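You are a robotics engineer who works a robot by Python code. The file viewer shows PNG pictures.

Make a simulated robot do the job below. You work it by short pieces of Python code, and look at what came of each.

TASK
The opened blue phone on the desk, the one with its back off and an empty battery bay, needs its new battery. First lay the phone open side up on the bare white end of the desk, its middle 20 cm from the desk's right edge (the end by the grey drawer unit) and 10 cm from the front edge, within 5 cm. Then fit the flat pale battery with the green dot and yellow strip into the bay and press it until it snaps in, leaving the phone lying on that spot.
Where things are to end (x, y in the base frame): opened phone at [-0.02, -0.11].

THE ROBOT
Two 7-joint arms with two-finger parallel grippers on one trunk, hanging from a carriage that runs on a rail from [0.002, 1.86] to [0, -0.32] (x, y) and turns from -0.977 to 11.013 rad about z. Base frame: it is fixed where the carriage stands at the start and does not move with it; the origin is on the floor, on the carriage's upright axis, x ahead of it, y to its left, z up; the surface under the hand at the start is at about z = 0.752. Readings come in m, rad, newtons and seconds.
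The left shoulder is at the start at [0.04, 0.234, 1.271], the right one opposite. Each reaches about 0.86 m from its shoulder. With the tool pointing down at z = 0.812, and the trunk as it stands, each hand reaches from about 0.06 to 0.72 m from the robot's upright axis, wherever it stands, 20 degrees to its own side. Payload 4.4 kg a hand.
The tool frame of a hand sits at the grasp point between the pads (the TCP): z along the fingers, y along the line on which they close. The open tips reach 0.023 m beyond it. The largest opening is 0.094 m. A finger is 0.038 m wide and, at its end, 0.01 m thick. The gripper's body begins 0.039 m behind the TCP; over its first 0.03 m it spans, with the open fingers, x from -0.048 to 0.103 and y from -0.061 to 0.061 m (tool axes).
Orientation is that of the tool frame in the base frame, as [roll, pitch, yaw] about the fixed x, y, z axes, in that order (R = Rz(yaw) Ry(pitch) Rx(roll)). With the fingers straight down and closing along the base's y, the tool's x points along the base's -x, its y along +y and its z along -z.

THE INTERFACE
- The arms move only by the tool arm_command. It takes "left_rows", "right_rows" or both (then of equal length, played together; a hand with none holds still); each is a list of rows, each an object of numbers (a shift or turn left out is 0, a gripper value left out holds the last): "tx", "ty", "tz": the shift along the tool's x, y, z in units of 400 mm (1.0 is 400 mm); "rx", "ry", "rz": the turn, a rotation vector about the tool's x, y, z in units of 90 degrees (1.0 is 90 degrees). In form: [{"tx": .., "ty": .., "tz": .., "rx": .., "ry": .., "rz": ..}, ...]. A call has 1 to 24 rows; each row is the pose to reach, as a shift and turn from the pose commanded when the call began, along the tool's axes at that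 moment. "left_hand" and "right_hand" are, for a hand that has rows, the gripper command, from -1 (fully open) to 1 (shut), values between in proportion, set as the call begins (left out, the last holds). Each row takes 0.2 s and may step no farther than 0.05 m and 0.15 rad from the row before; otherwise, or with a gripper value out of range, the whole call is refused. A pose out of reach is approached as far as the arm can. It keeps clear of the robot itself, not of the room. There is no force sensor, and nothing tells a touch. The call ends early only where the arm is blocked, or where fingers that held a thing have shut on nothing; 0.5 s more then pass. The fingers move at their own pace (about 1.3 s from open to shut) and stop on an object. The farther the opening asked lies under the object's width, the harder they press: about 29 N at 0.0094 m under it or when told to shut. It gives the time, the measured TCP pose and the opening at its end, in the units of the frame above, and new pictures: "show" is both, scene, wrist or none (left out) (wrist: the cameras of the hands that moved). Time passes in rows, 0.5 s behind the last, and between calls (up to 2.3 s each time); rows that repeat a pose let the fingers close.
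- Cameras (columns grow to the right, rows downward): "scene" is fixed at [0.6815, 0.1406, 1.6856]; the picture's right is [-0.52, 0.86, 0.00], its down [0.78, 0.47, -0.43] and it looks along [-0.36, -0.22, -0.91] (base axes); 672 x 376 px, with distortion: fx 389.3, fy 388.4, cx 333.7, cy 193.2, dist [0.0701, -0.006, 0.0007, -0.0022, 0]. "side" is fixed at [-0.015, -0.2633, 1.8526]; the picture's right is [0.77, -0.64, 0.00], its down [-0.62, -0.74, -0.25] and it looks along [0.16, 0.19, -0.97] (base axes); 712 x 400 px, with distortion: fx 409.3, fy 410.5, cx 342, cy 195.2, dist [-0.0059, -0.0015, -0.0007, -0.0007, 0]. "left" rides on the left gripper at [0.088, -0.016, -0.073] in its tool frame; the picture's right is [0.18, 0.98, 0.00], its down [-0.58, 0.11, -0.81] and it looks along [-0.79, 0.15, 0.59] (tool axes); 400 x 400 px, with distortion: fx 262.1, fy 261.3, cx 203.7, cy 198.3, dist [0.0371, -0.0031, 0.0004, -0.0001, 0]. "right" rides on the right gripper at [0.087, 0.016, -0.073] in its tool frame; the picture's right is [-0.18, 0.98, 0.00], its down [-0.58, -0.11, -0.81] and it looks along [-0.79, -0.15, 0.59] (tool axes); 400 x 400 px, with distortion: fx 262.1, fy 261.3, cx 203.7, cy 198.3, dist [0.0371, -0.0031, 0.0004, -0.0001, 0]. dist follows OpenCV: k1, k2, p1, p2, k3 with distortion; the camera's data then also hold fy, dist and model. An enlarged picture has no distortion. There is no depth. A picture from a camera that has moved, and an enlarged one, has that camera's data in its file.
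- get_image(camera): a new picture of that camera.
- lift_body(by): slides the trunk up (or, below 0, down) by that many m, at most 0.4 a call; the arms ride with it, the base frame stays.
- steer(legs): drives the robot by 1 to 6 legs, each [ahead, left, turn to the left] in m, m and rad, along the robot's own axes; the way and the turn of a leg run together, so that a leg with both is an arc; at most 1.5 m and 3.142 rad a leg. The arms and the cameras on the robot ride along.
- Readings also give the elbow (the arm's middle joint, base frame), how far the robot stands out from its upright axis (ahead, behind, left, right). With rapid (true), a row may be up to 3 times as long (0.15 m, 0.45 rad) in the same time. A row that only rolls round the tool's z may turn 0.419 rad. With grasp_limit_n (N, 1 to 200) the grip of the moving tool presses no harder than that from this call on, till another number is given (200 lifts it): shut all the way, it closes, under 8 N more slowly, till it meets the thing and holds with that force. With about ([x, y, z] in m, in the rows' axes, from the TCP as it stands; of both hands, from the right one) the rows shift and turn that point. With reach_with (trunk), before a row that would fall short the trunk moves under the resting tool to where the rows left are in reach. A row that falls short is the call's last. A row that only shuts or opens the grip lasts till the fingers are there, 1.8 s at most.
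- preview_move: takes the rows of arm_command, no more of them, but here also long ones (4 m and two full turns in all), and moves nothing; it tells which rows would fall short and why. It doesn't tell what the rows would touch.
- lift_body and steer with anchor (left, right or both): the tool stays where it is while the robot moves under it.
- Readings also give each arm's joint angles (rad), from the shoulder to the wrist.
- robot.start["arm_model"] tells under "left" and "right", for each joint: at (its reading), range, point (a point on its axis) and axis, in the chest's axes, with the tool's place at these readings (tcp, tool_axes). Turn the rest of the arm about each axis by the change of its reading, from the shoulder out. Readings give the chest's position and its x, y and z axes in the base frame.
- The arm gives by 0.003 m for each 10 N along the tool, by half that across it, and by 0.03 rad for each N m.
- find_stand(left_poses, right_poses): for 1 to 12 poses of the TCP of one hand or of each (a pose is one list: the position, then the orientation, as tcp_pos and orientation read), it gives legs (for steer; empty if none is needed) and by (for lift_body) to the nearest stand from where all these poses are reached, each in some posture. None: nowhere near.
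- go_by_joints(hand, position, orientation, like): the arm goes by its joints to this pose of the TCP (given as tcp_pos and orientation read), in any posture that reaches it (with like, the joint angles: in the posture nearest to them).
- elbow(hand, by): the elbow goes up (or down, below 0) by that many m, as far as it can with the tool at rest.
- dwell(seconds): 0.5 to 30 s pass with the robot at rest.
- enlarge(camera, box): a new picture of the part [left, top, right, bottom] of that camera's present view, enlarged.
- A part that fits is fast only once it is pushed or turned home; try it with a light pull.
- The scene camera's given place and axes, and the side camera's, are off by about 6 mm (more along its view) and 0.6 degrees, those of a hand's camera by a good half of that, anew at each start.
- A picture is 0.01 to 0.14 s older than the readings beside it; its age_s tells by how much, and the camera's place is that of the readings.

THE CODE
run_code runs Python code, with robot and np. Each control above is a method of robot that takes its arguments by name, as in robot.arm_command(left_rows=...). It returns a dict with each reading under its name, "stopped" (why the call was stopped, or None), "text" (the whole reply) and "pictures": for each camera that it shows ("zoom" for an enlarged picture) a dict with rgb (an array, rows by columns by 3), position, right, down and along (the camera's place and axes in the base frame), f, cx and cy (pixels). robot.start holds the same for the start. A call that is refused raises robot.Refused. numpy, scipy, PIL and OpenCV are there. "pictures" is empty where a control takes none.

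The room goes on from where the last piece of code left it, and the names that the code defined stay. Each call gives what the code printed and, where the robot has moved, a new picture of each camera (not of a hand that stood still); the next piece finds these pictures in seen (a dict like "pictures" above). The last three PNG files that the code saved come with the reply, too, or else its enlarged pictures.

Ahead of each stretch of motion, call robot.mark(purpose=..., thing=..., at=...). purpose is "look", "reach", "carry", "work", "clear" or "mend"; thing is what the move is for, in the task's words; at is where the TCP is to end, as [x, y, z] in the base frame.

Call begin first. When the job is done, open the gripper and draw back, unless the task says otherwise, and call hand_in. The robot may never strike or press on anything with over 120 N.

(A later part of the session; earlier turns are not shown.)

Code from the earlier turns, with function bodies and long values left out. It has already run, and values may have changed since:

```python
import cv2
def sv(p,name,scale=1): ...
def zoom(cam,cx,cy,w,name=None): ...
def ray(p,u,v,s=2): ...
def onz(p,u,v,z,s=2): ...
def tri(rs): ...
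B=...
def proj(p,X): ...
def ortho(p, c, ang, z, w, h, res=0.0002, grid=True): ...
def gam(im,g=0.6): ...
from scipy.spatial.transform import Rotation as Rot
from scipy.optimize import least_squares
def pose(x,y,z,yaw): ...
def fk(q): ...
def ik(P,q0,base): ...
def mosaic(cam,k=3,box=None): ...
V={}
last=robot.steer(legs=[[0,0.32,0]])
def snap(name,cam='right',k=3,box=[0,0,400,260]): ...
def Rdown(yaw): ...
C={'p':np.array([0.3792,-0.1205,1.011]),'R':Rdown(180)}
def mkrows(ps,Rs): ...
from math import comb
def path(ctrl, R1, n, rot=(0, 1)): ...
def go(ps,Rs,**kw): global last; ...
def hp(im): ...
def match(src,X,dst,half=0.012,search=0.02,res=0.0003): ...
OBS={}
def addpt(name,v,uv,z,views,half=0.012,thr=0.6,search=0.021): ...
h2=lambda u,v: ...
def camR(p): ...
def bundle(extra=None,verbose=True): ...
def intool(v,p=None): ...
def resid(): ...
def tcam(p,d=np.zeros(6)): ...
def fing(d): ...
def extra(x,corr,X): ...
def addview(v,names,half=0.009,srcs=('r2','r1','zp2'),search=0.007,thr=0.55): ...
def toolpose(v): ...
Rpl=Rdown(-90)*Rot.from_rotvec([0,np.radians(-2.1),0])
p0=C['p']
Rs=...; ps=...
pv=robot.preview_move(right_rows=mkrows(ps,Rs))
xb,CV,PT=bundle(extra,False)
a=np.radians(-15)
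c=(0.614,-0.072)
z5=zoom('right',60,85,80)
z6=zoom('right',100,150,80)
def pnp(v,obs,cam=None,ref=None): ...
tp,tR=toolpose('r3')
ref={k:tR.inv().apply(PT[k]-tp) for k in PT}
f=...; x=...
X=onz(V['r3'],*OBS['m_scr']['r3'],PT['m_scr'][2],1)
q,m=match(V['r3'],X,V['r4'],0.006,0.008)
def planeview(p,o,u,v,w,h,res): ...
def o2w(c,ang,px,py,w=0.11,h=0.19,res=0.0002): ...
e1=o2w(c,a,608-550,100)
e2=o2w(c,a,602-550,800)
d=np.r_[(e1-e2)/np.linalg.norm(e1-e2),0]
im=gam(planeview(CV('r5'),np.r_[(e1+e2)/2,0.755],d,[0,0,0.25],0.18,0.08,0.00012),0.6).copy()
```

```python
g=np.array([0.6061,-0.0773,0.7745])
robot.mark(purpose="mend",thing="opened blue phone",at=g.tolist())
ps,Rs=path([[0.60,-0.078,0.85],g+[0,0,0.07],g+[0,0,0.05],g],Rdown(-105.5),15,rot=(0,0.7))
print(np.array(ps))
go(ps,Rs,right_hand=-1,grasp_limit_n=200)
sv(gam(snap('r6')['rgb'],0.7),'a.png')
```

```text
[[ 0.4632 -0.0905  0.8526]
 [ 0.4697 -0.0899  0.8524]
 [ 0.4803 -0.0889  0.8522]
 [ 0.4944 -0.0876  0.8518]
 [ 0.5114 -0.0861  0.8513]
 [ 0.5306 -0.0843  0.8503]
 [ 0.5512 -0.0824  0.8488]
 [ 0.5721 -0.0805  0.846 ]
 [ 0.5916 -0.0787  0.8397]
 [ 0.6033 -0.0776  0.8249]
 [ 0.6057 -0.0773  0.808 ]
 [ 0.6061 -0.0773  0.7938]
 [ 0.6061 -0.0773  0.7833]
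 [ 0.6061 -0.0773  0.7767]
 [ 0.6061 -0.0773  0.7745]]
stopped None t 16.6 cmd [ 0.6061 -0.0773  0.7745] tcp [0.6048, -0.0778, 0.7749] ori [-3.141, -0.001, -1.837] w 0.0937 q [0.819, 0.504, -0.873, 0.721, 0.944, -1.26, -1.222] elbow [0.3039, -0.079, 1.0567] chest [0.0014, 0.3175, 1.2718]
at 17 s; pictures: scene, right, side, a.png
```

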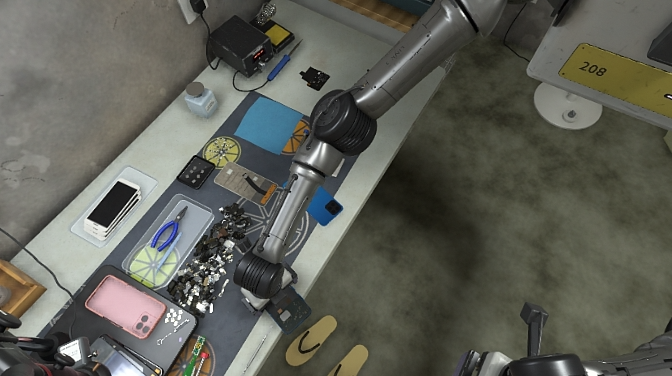

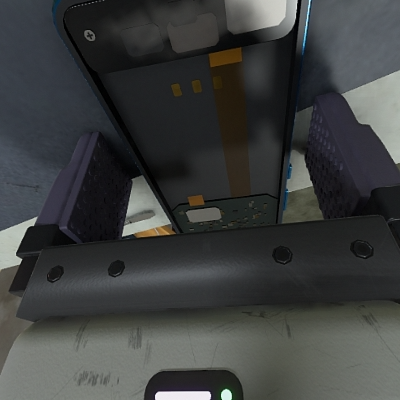

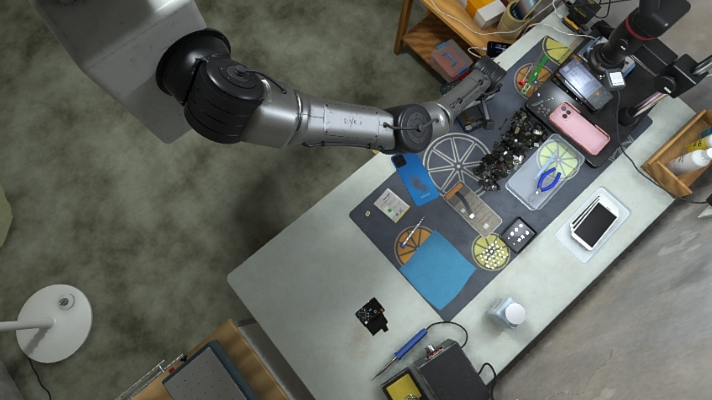

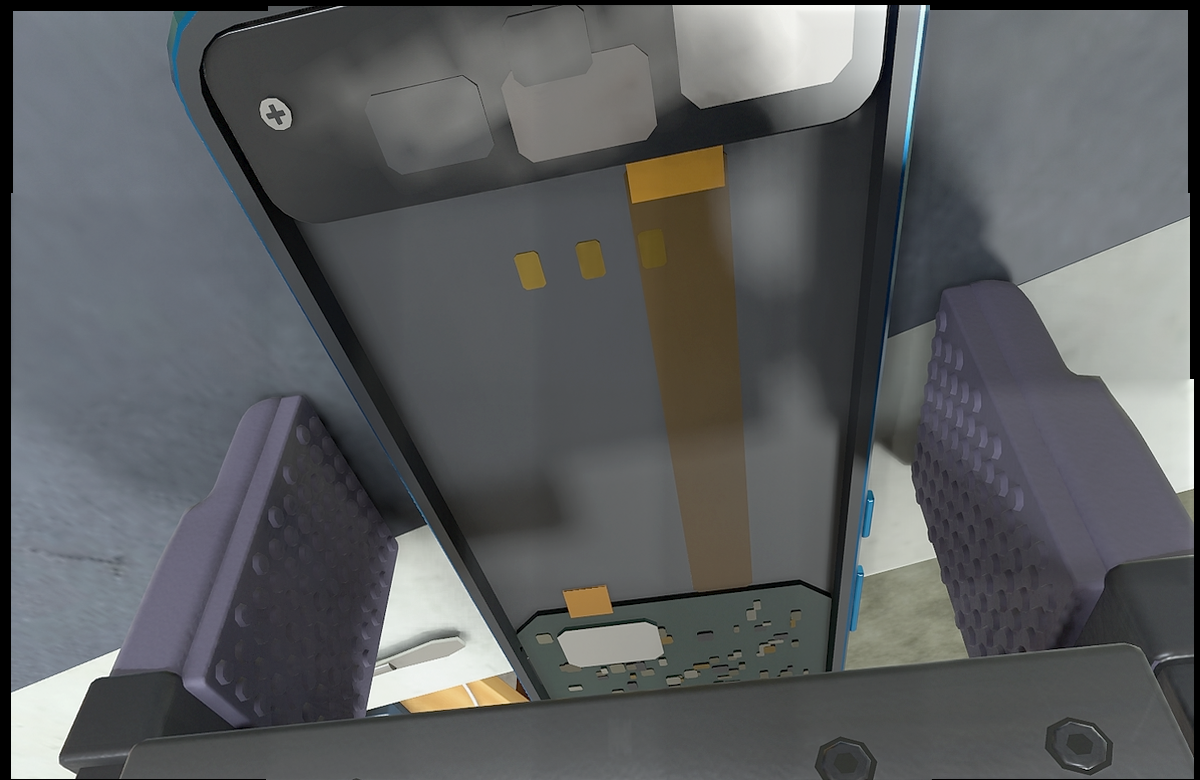

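```python
o6={'p_screw':(276,113.5),'p_gold':(591,259),'p_g3':(530,270.5),'p_osq':(588,601.5),'p_shield':(611,644.5)}
x6,f=pnp('r6',o6,ref=ref);print(x6,f)
for k in o6: print(k,Rot.from_rotvec(x6[3:]).apply(ref[k])+x6[:3])
print(toolpose('r6')[0],toolpose('r6')[1].as_euler('xyz'))
```

```text
[-0.001  -0.001  -0.0018  0.0109 -0.0015  0.0126] [ 0.0814 -0.1885 -0.0241 -0.4068 -0.1365  0.6853  0.1291  0.1566 -0.0387
 -0.2318]
p_screw [ 0.0591 -0.0264  0.014 ]
p_gold [0.0334 0.0013 0.0207]
p_g3 [ 0.0334 -0.0068  0.0203]
p_osq [-0.0414 -0.015   0.0212]
p_shield [-0.0574 -0.0133  0.0205]
[ 0.6058 -0.0772  0.7746] [ 3.14    0.0006 -1.837 ]
at 17 s; pictures: none, as the robot has not moved
```

```python
p=C['p']+C['R'].apply([0.0,0.0005,0.002])
go([p,p],[C['R']]*2)
snap('r7')
def track(v0,obs,v1,h=22,s=45):
    A=hp(V[v0]['rgb']);Bm=hp(V[v1]['rgb']);out={}
    for k,(u,v) in obs.items():
        hh=h if 'shield' not in k else 55
        iu,iv=int(round(u)),int(round(v));t=A[iv-h-8:iv+h+9,iu-hh-8:iu+hh+9];y0=max(0,iv-h-8-s);x0=max(0,iu-hh-8-s)
        r=cv2.matchTemplate(Bm[y0:iv+h+9+s,x0:iu+hh+9+s],t,cv2.TM_CCOEFF_NORMED);_,m,_,(i,j)=cv2.minMaxLoc(r[1:-1,1:-1]);i+=1;j+=1
        di=0.5*(r[j,i-1]-r[j,i+1])/(r[j,i-1]-2*m+r[j,i+1]); dj=0.5*(r[j-1,i]-r[j+1,i])/(r[j-1,i]-2*m+r[j+1,i])
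        out[k]=(x0+i+di+hh+8+u-iu,y0+j+dj+h+8+v-iv);print(k,np.round(out[k],1),round(m,2),end='; ')
    print();return out
o7=track('r6',o6,'r7',s=25);x7,f=pnp('r7',o7,ref=ref);print(x7,f)
sv(gam(V['r7']['rgb'],0.7),'a.png')
```

```text
stopped None t 17.3 cmd [ 0.6056 -0.0772  0.7725] tcp [0.6081, -0.0781, 0.7742] ori [-3.141, -0.001, -1.835] w 0.0937 q [0.822, 0.499, -0.873, 0.712, 0.944, -1.258, -1.227] elbow [0.3037, -0.0756, 1.0518] chest [0.0015, 0.3172, 1.2719]
p_screw [285.8 111.5] 1.0; p_gold [599.3 257.7] 0.99; p_g3 [538.2 269.1] 0.99; p_osq [593.3 601. ] 0.99; p_shield [615.4 644.1] 0.98; 
[-0.001   0.0001 -0.0018  0.011  -0.0013  0.0131] [ 0.0991 -0.2199 -0.0125 -0.444  -0.1536  0.7731 -0.1363  0.1724  0.2169
 -0.267 ]
at 17 s; pictures: scene, side, a.png
```

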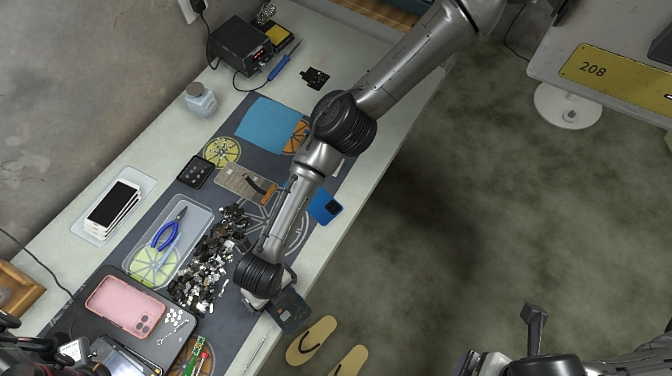

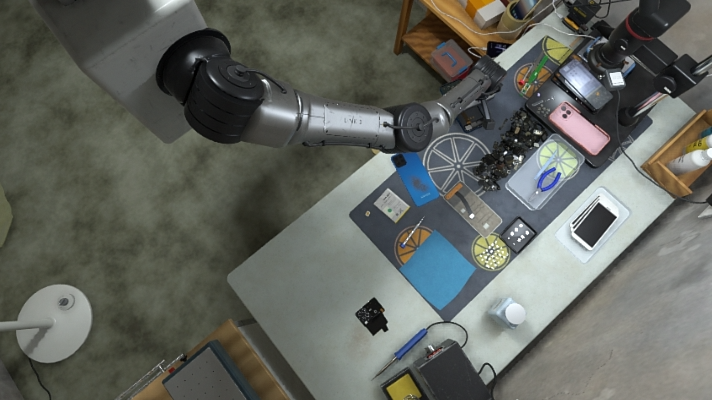

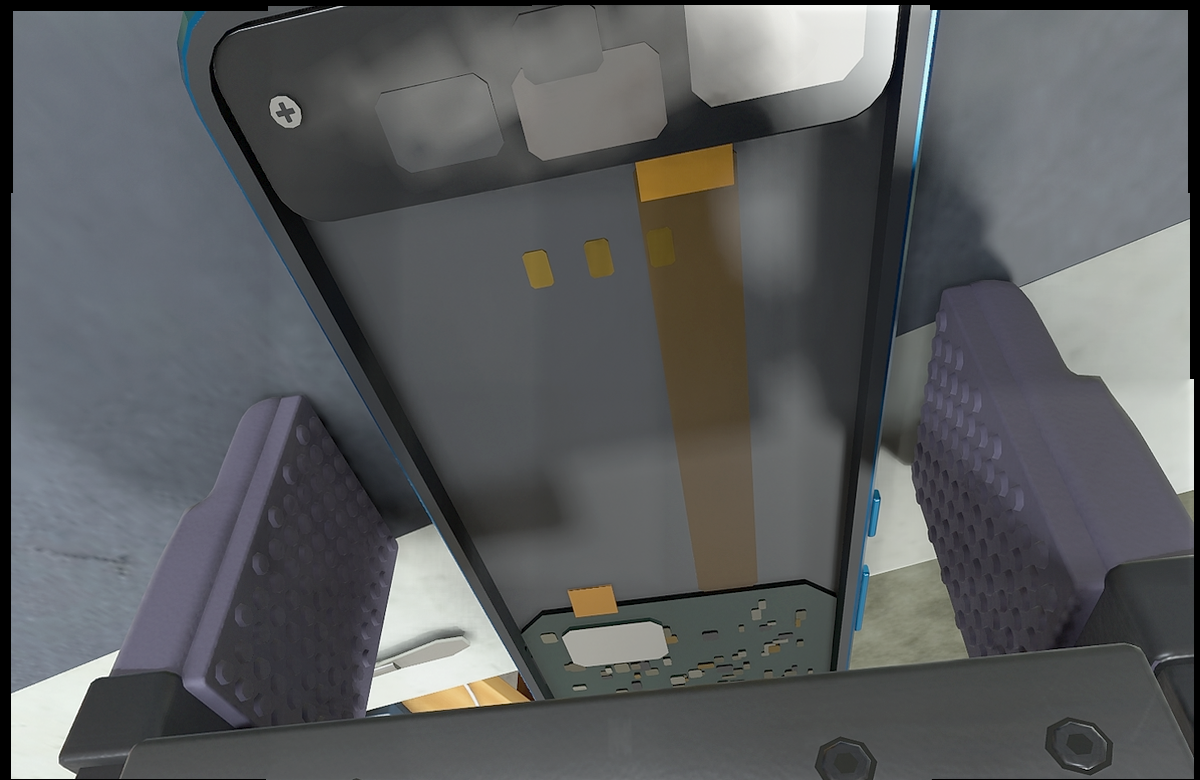

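```python
p=C['p']+C['R'].apply([0.0,0.0008,-0.0015])
go([p]*5,[C['R']]*5,right_hand=1)
snap('r8')
o8=track('r7',o7,'r8',s=28);x8,f=pnp('r8',o8,ref=ref);print(x8,f)
sv(gam(V['r8']['rgb'],0.7),'a.png')
```

```text
stopped None t 18.7 cmd [ 0.6048 -0.077   0.774 ] tcp [0.6063, -0.0781, 0.7748] ori [3.14, -0.002, -1.837] w 0.0761 q [0.817, 0.506, -0.873, 0.728, 0.942, -1.264, -1.218] elbow [0.2997, -0.0797, 1.0539] chest [0.0014, 0.3175, 1.2718]
p_screw [260.1 109.6] 0.99; p_gold [578.8 256.4] 0.98; p_g3 [517.8 268. ] 0.99; p_osq [580.5 600.8] 1.0; p_shield [603.5 643.9] 1.0; 
[-0.0004 -0.0025 -0.0018  0.0123 -0.0027  0.0133] [ 0.0816 -0.1776  0.0071 -0.3728 -0.137   0.6433 -0.161   0.1069  0.2189
 -0.1887]
at 19 s; pictures: scene, right, side, a.png
```

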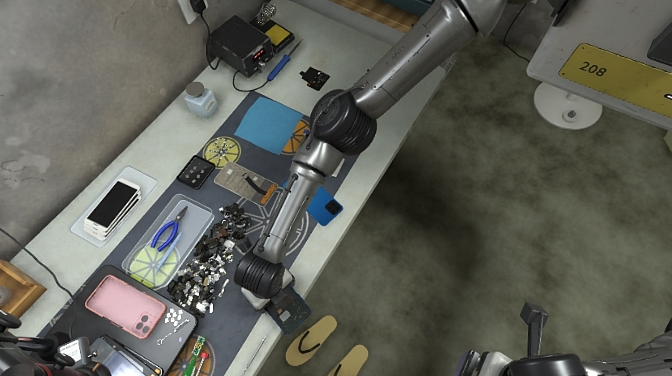

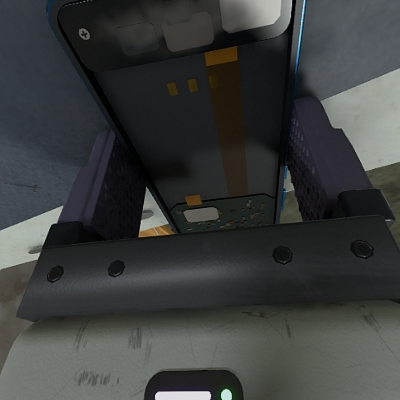

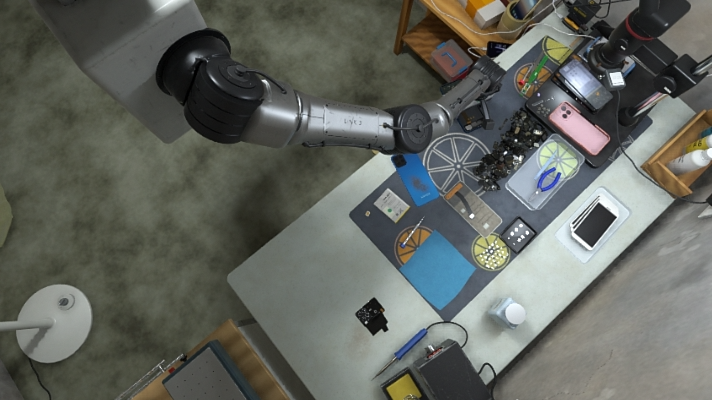

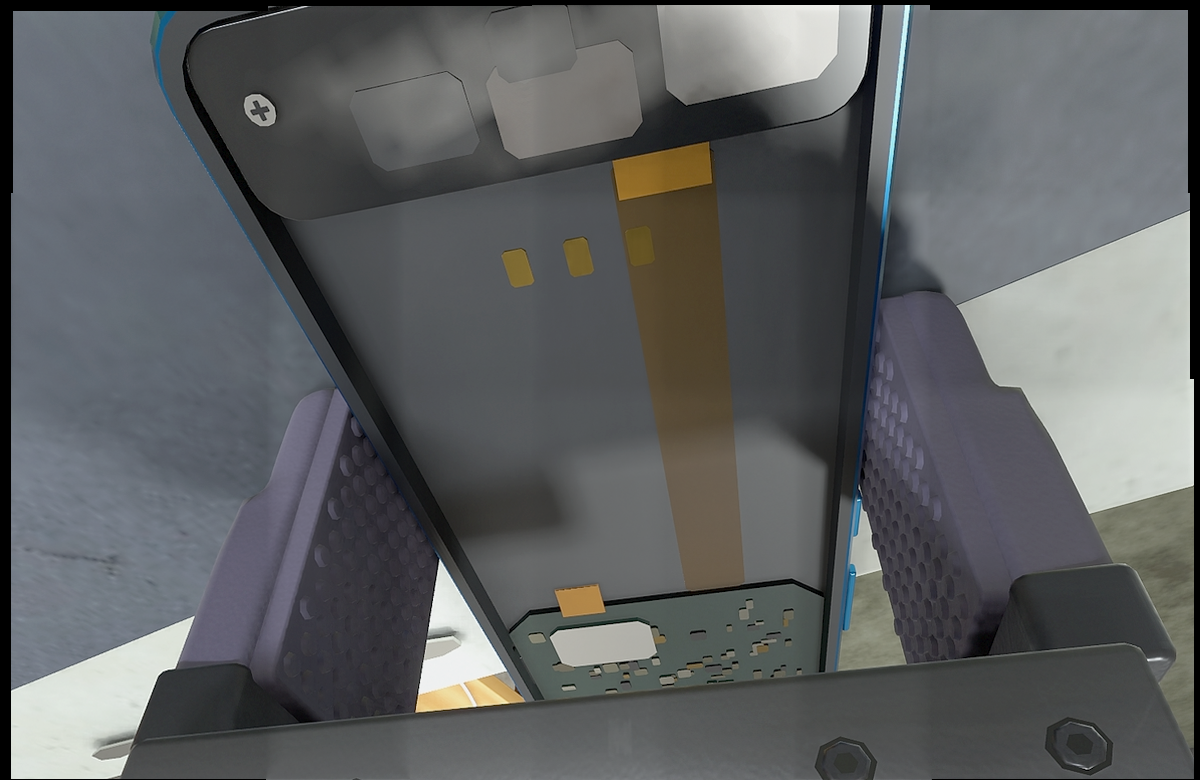

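```python
robot.mark(purpose="carry",thing="opened blue phone",at=[-0.02,-0.1215,0.774])
ps,Rs=path([C['p']+[0,0,0.011]],C['R'],5)
go(ps,Rs)
snap('r9')
o9=track('r8',o8,'r9',s=45);x9,f=pnp('r9',o9,ref=ref);print(x9,f)
sv(gam(V['r9']['rgb'],0.7),'a.png')
```

```text
stopped None t 20.2 cmd [ 0.6048 -0.077   0.785 ] tcp [0.6046, -0.0755, 0.7854] ori [3.14, -0.002, -1.837] w 0.0762 q [0.812, 0.529, -0.869, 0.789, 0.942, -1.295, -1.189] elbow [0.2959, -0.0877, 1.0528] chest [0.0013, 0.3176, 1.2718]
p_screw [260.1 109.7] 1.0; p_gold [578.8 256.4] 1.0; p_g3 [517.8 268.1] 1.0; p_osq [580.5 600.8] 1.0; p_shield [603.5 643.9] 1.0; 
[-0.0004 -0.0025 -0.0018  0.0119 -0.0027  0.0133] [ 0.0825 -0.1784  0.0101 -0.376  -0.142   0.6479 -0.1545  0.106   0.2135
 -0.1882]
at 20 s; pictures: scene, right, side, a.png
```

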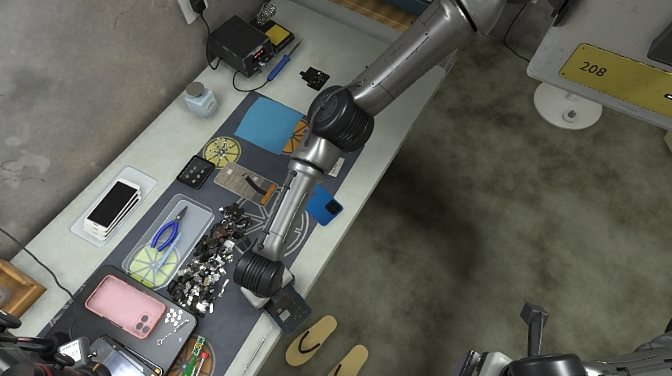

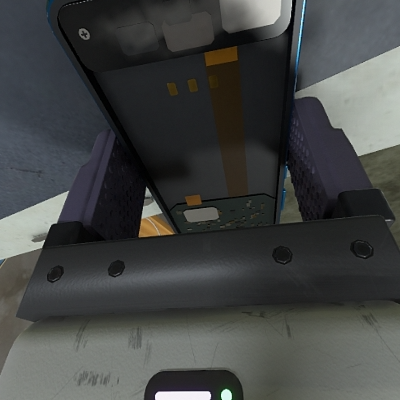

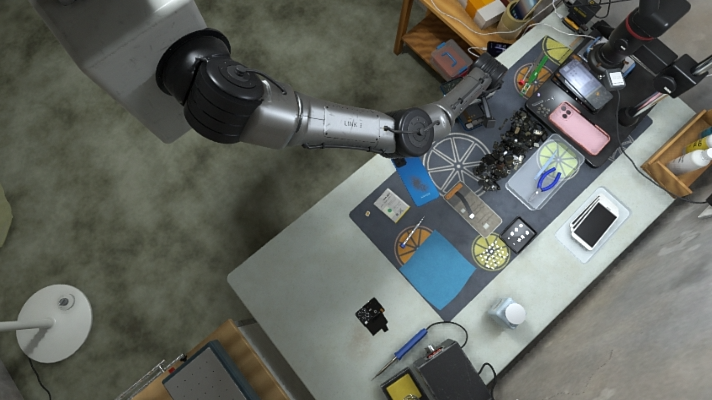

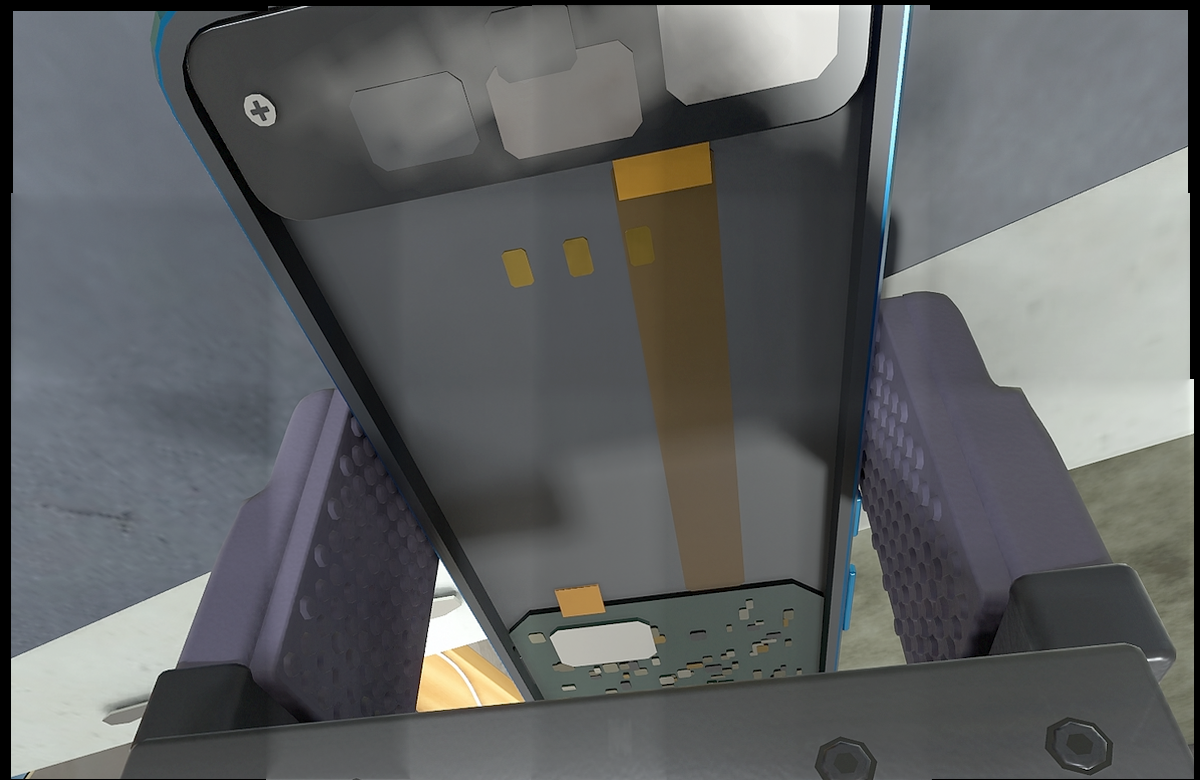

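```python
def path(ctrl,R1,n,rot=(0,1),ramp=0.5):
    P=np.array([C['p']]+[np.asarray(c,float) for c in ctrl]);m=len(P)-1
    u=np.linspace(0,1,600);Bz=sum(comb(m,i)*(u**i*(1-u)**(m-i))[:,None]*P[i] for i in range(m+1))
    s=np.r_[0,np.cumsum(np.linalg.norm(np.diff(Bz,axis=0),axis=1))]; s=s/s[-1] if s[-1]>0 else u
    t=(np.arange(n)+0.5)/n; w=np.sin(np.pi/2*np.clip(np.minimum(t,1-t)/ramp,0,1)); e=np.cumsum(w)/w.sum()
    ps=np.stack([np.interp(e,s,Bz[:,i]) for i in range(3)],1)
    rv=(C['R'].inv()*R1).as_rotvec(); er=np.clip((e-rot[0])/(rot[1]-rot[0]),0,1)
    return list(ps),[C['R']*Rot.from_rotvec(rv*x) for x in er]
Rpl=Rdown(-90)*Rot.from_rotvec([0,np.radians(-1.6),0])
p0=C['p']
ps,Rs=path([p0+[-0.02,-0.02,0.035],[0.3,-0.115,0.805],[0.0,-0.1215,0.812],[-0.02,-0.1215,0.787]],Rpl,24,rot=(0.05,0.95),ramp=0.33)
print(np.array(ps)[::2], np.linalg.norm(np.diff(ps,axis=0),axis=1).max())
pv=robot.preview_move(right_rows=mkrows(ps,Rs));print(pv['text'])
if 'every row is in reach' in pv['text']:
    go(ps,Rs)
    sv(gam(snap('r10')['rgb'],0.7),'a.png')
    o10=track('r9',o9,'r10',s=28);x10,f=pnp('r10',o10,ref=ref);print(x10,f)
```

```text
[[ 0.6029 -0.0784  0.7874]
 [ 0.5793 -0.0853  0.7969]
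 [ 0.531  -0.0925  0.8033]
 [ 0.4673 -0.0988  0.8067]
 [ 0.3983 -0.104   0.8081]
 [ 0.329  -0.1083  0.8083]
 [ 0.2597 -0.1119  0.8078]
 [ 0.1904 -0.115   0.8065]
 [ 0.1212 -0.1177  0.8044]
 [ 0.0572 -0.1197  0.8011]
 [ 0.0083 -0.121   0.7961]
 [-0.0174 -0.1215  0.7892]] 0.03469880577766846
every row is in reach
stopped None t 25.2 cmd [-0.02   -0.1215  0.787 ] tcp [-0.0203, -0.1221, 0.7865] ori [-3.141, 0.027, -1.573] w 0.0762 q [-0.508, 1.531, -1.236, 2.155, -0.309, -0.614, 0.237] elbow [0.0263, -0.2896, 1.2277] chest [0.0013, 0.3176, 1.272]
p_screw [257.  108.3] 0.98; p_gold [576.6 253.5] 0.98; p_g3 [515.8 265.9] 0.91; p_osq [580.9 599. ] 0.96; p_shield [604.3 642. ] 0.97; 
[-0.0002 -0.0024 -0.0015  0.0157 -0.0016  0.0084] [ 0.071  -0.1265  0.0712 -0.2652 -0.1873  0.4564 -0.0827  0.0909  0.1332
 -0.148 ]
at 25 s; pictures: scene, right, side, a.png
```

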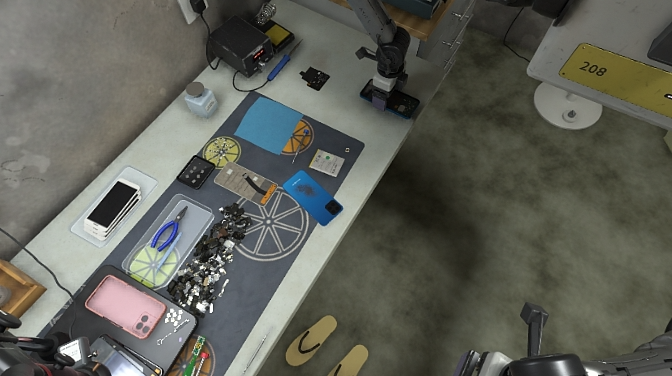

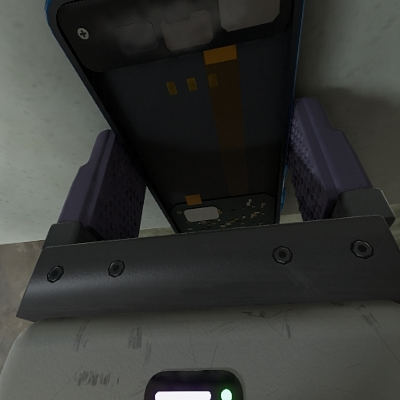

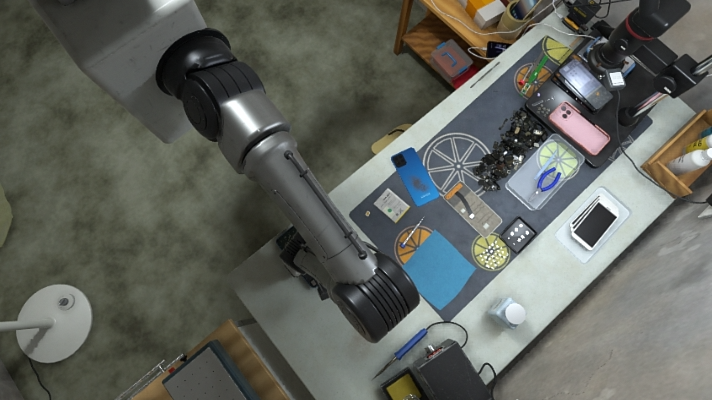

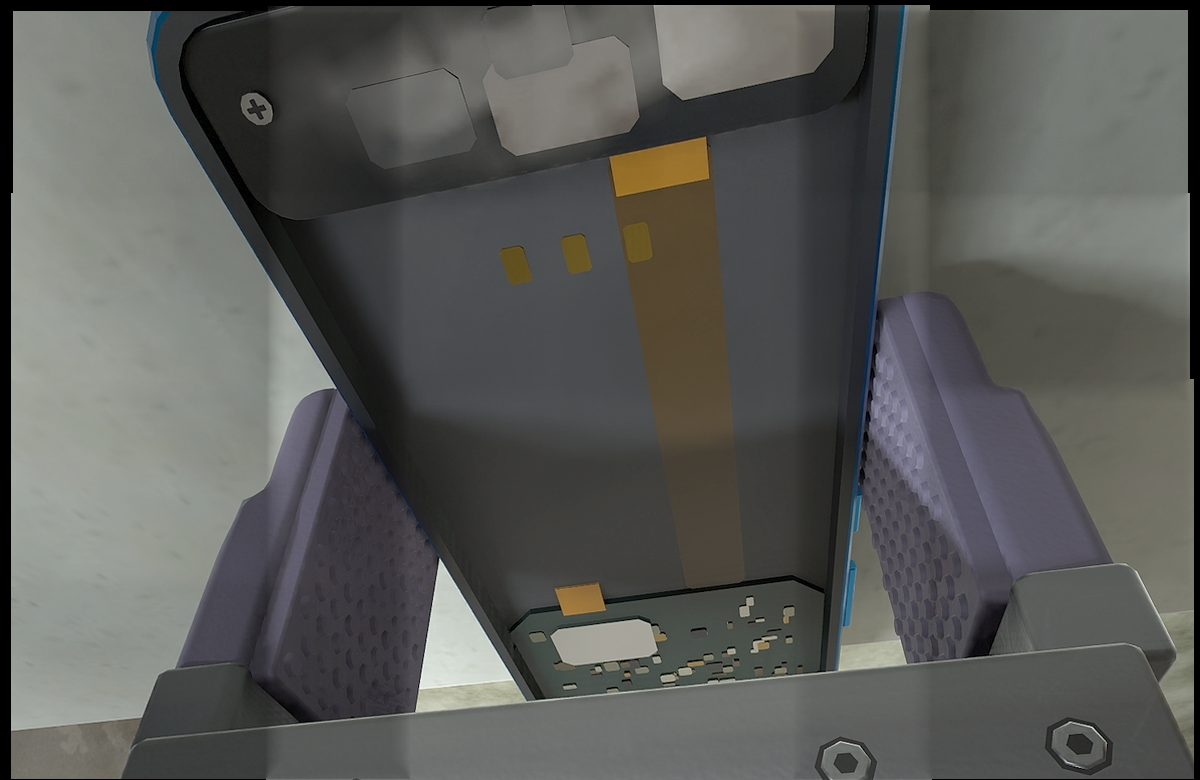

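```python
robot.mark(purpose="carry",thing="opened blue phone",at=[-0.02,-0.1215,0.773])
ps,Rs=path([[-0.02,-0.1215,0.7728]],C['R'],5)
go(ps,Rs)
snap('r11');o11=track('r10',o10,'r11',s=28);x11,f=pnp('r11',o11,ref=ref);print(x11,f)
sv(gam(V['r11']['rgb'],0.7),'a.png')
zz=zoom('scene',388,103,112);sv(gam(zz['rgb'],0.6),'b.png',2)
```

```text
stopped None t 26.4 cmd [-0.02   -0.1215  0.7728] tcp [-0.0189, -0.1222, 0.7735] ori [3.14, 0.028, -1.571] w 0.0762 q [-0.494, 1.497, -1.23, 2.119, -0.265, -0.602, 0.192] elbow [0.0215, -0.2873, 1.2156] chest [0.0015, 0.3173, 1.2722]
p_screw [257.3 107.4] 0.99; p_gold [576.8 253.1] 1.0; p_g3 [516.  265.4] 0.99; p_osq [580.9 599.2] 1.0; p_shield [604.3 642.3] 0.99; 
[-0.0001 -0.0024 -0.0015  0.0155 -0.0033  0.0087] [ 0.075  -0.1331  0.0832 -0.2878 -0.2037  0.493  -0.1041  0.0645  0.1549
 -0.1291]
at 26 s; pictures: scene, right, side, a.png, b.png
```

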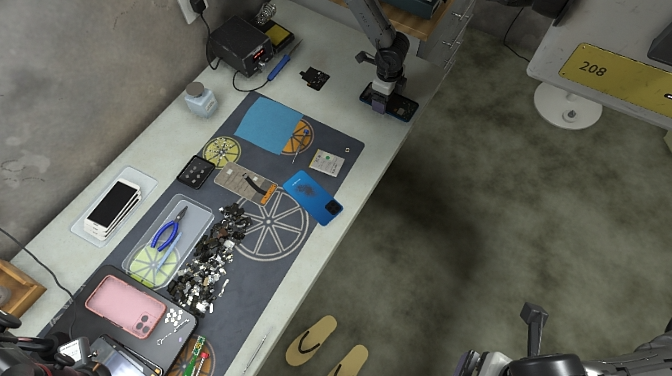

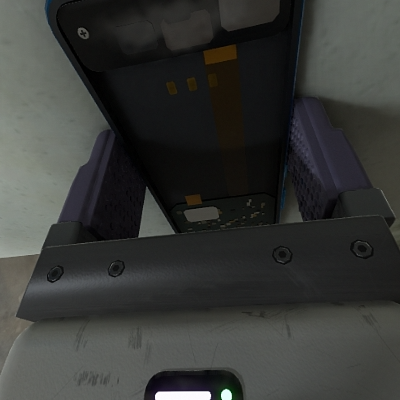

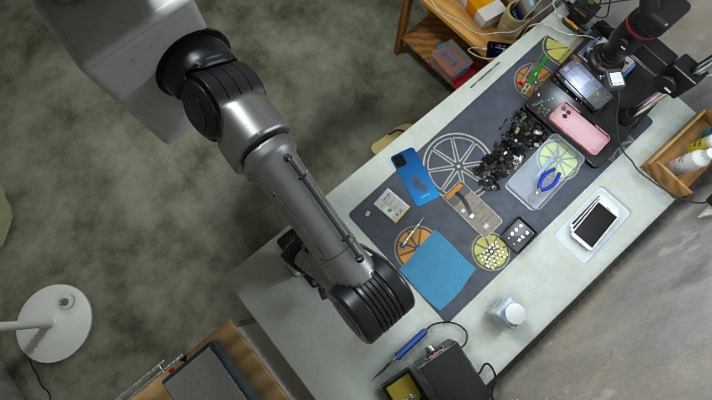

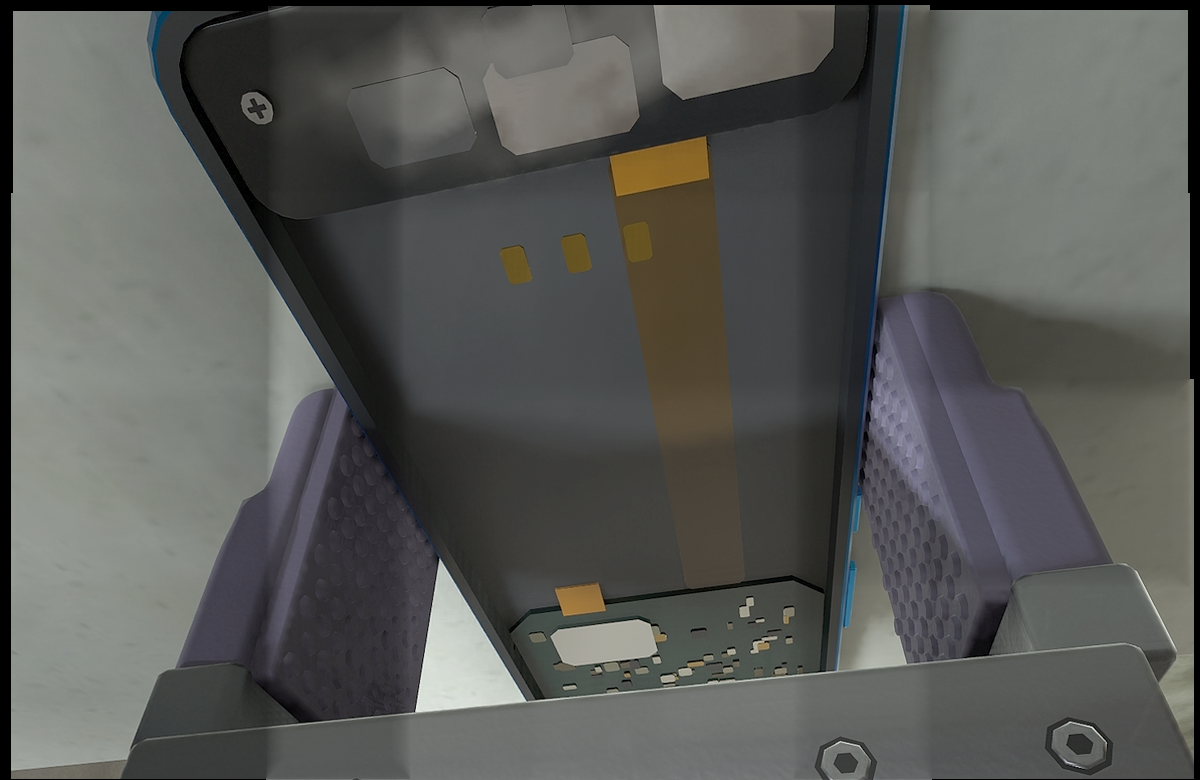

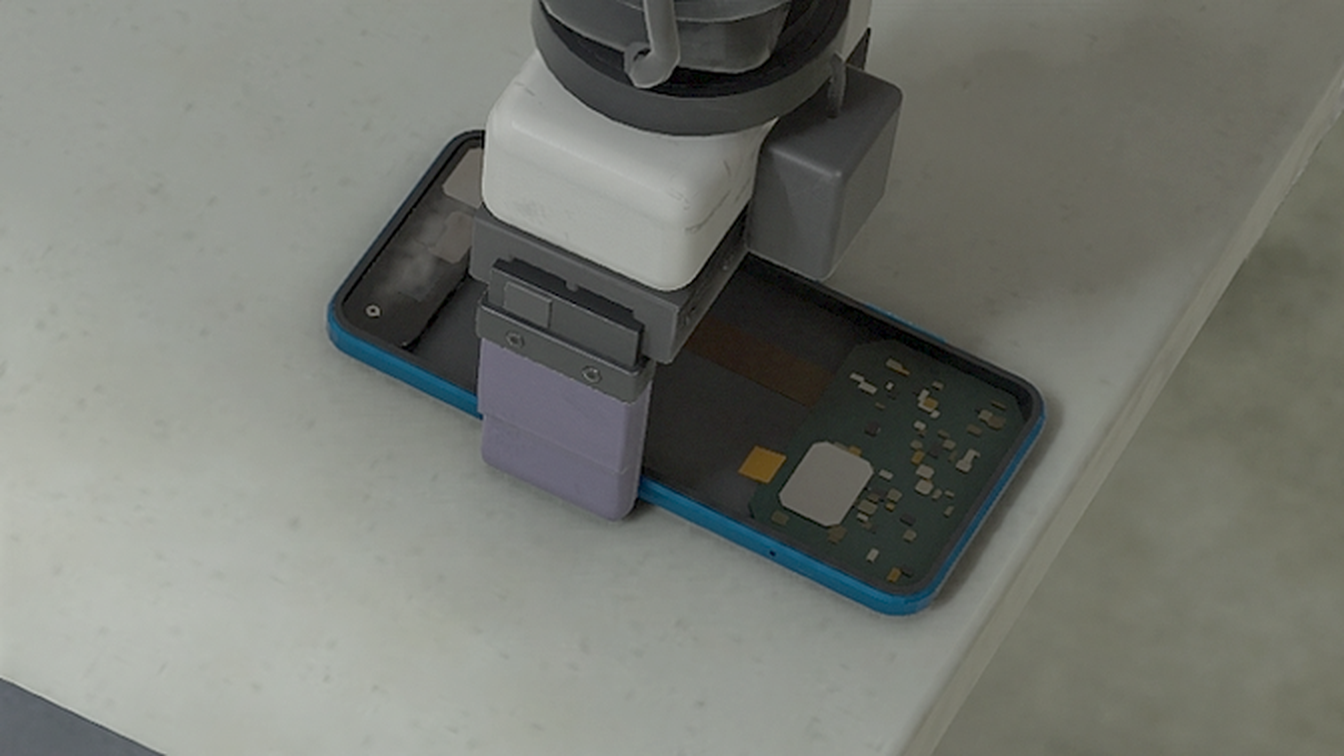

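```python
robot.mark(purpose="clear",thing="opened blue phone",at=[-0.02,-0.1215,0.81])
go([C['p']],[C['R']],right_hand=-0.85)
snap('r12');o12=track('r11',o11,'r12',s=28);x12,f=pnp('r12',o12,ref=ref);print(x12,f)
sv(gam(V['r12']['rgb'],0.7),'a.png')
BC={k:tri([ray(CV(z),*q) for z,q in zip(('zb1','zb2'),v)]) for k,v in B.items()};print(BC)
bc=np.mean([BC[k][0] for k in('y1','y2','c3','c4')],0);d=BC['y1'][0]+BC['y2'][0]-BC['c3'][0]-BC['c4'][0];d2=BC['y2'][0]-BC['y1'][0]+BC['c3'][0]-BC['c4'][0]
print(bc,np.degrees(np.arctan2(d[1],d[0])),np.degrees(np.arctan2(d2[1],d2[0])),np.linalg.norm(d)/2,np.linalg.norm(d2)/2)
print(toolpose('r12')[0],toolpose('r11')[0],toolpose('r10')[0])
```

```text
stopped None t 27.2 cmd [-0.02   -0.1215  0.7728] tcp [-0.0198, -0.1224, 0.7743] ori [-3.141, 0.03, -1.573] w 0.0873 q [-0.497, 1.496, -1.23, 2.117, -0.279, -0.6, 0.204] elbow [0.0204, -0.2888, 1.2145] chest [0.0013, 0.3173, 1.2721]
p_screw [254.4 107.6] 0.99; p_gold [573.7 254.3] 1.0; p_g3 [513.3 265.9] 0.99; p_osq [579.1 597.8] 0.99; p_shield [602.6 641.1] 0.98; 
[-0.0003 -0.0033 -0.0013 -0.0031 -0.0017  0.0086] [ 0.1059 -0.1502  0.1802 -0.3088 -0.3528  0.5297 -0.0868  0.1605  0.1577
 -0.2221]
{'y1': (array([ 0.2253, -0.1985,  0.7542]), [0.0004, 0.0004]), 'y2': (array([ 0.2864, -0.1901,  0.7543]), [0.0002, 0.0002]), 'c3': (array([ 0.2741, -0.1114,  0.755 ]), [0.0005, 0.0005]), 'c4': (array([ 0.215 , -0.1195,  0.7548]), [0.0002, 0.0002]), 'dot': (array([ 0.2361, -0.1619,  0.7549]), [0.0003, 0.0003]), 'tip': (array([ 0.2991, -0.2348,  0.7529]), [0.0002, 0.0002])}
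[ 0.2502 -0.1549  0.7545] -81.83720712582463 7.830190728214215 0.07964479103422824 0.06060372216829077
[-0.0189 -0.1214  0.7726] [-0.0184 -0.1202  0.7741] [-0.0189 -0.1209  0.7861]
at 27 s; pictures: scene, right, side, a.png
```

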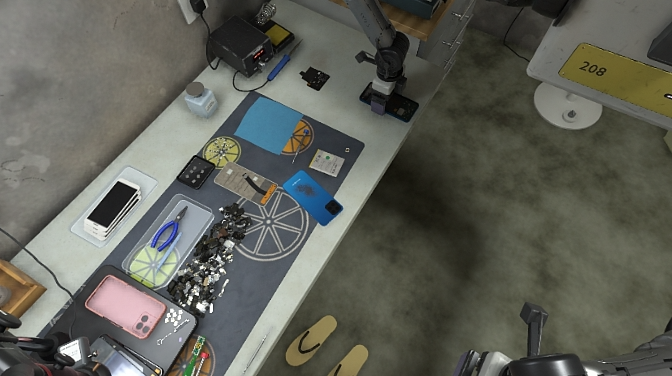

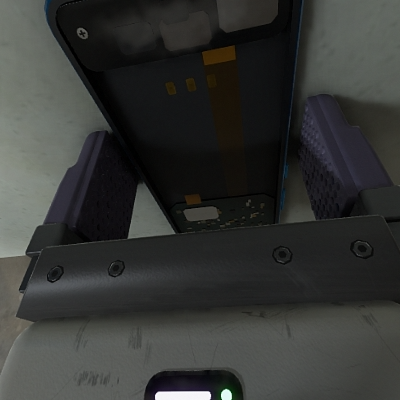

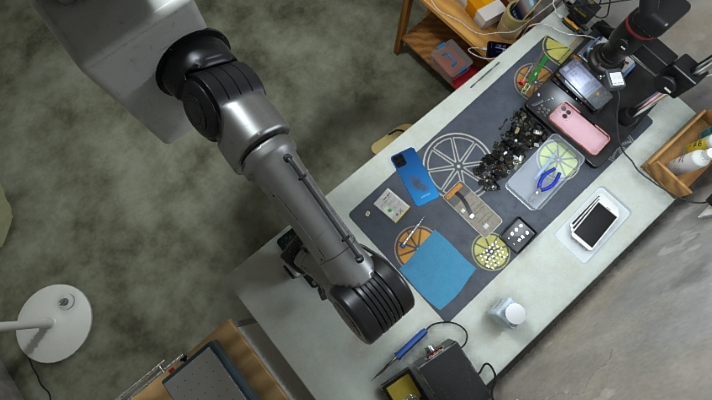

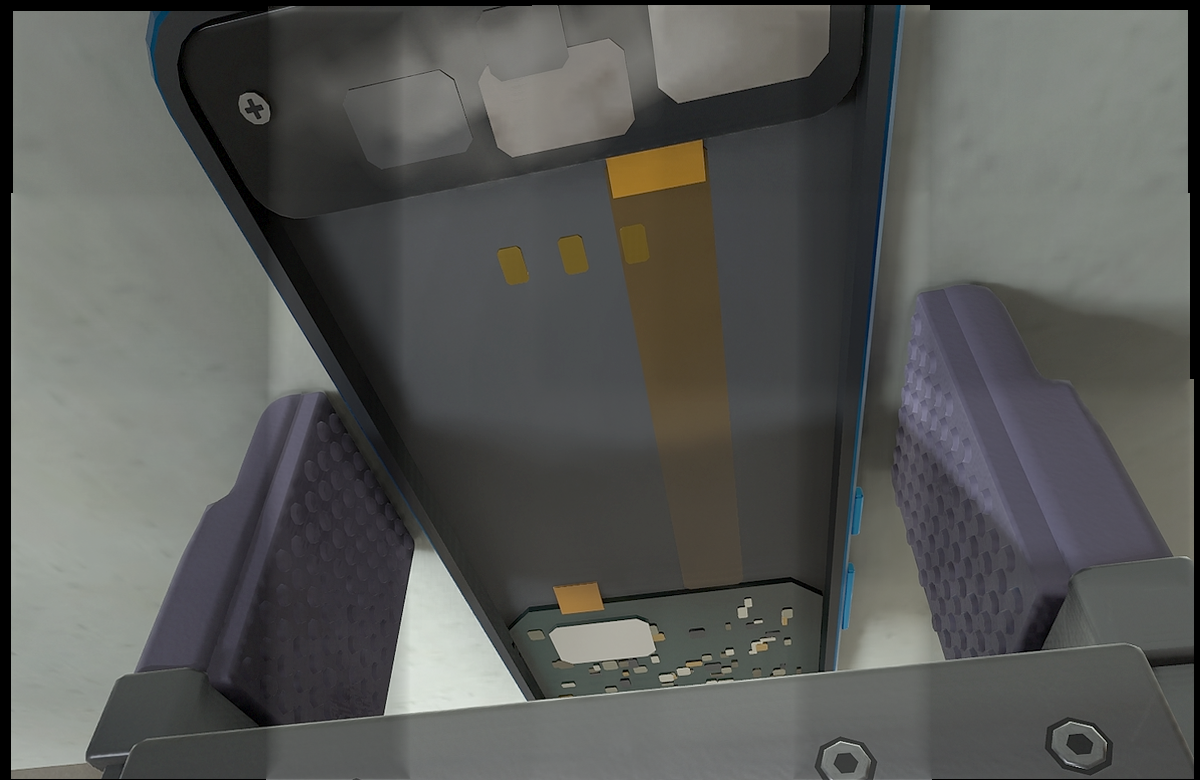

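```python
Cplace=(C['p'].copy(),C['R'])
gb=np.array([0.249,-0.156,0.7745])
robot.mark(purpose="reach",thing="battery",at=gb.tolist())
p0=C['p']
ps,Rs=path([p0+[0,0,0.05],p0+[0,0,0.07],gb+[-0.05,0,0.06],gb+[0,0,0.05],gb+[0,0,0.025]],Rdown(-82),14,rot=(0.1,0.95))
print(np.array(ps))
go(ps,Rs)
sv(gam(snap('r13')['rgb'],0.8),'a.png')
V['zq1']=dict(zoom('scene',388,103,100),cam='scene');V['zq2']=dict(zoom('side',300,250,110),cam='side')
sv(gam(V['zq1']['rgb']),'b.png',2);sv(gam(V['zq2']['rgb']),'c.png',2)
```

```text
[[-0.02   -0.1215  0.7767]
 [-0.0194 -0.1216  0.7883]
 [-0.0127 -0.1226  0.8055]
 [ 0.0075 -0.1257  0.8189]
 [ 0.036  -0.1299  0.8261]
 [ 0.0686 -0.1345  0.8296]
 [ 0.1031 -0.1393  0.8307]
 [ 0.1377 -0.1439  0.83  ]
 [ 0.1705 -0.1481  0.8278]
 [ 0.1998 -0.1515  0.8242]
 [ 0.2239 -0.1541  0.8191]
 [ 0.2411 -0.1556  0.812 ]
 [ 0.2484 -0.156   0.8034]
 [ 0.249  -0.156   0.7995]]
stopped None t 30.4 cmd [ 0.249  -0.156   0.7995] tcp [0.2512, -0.1574, 0.7994] ori [3.14, 0.001, -1.435] w 0.0873 q [-0.232, 1.382, -0.635, 1.951, 0.955, -0.89, -1.061] elbow [0.0459, -0.2813, 1.1783] chest [0.0014, 0.3175, 1.2721]
at 30 s; pictures: scene, right, side, a.png, b.png, c.png
```

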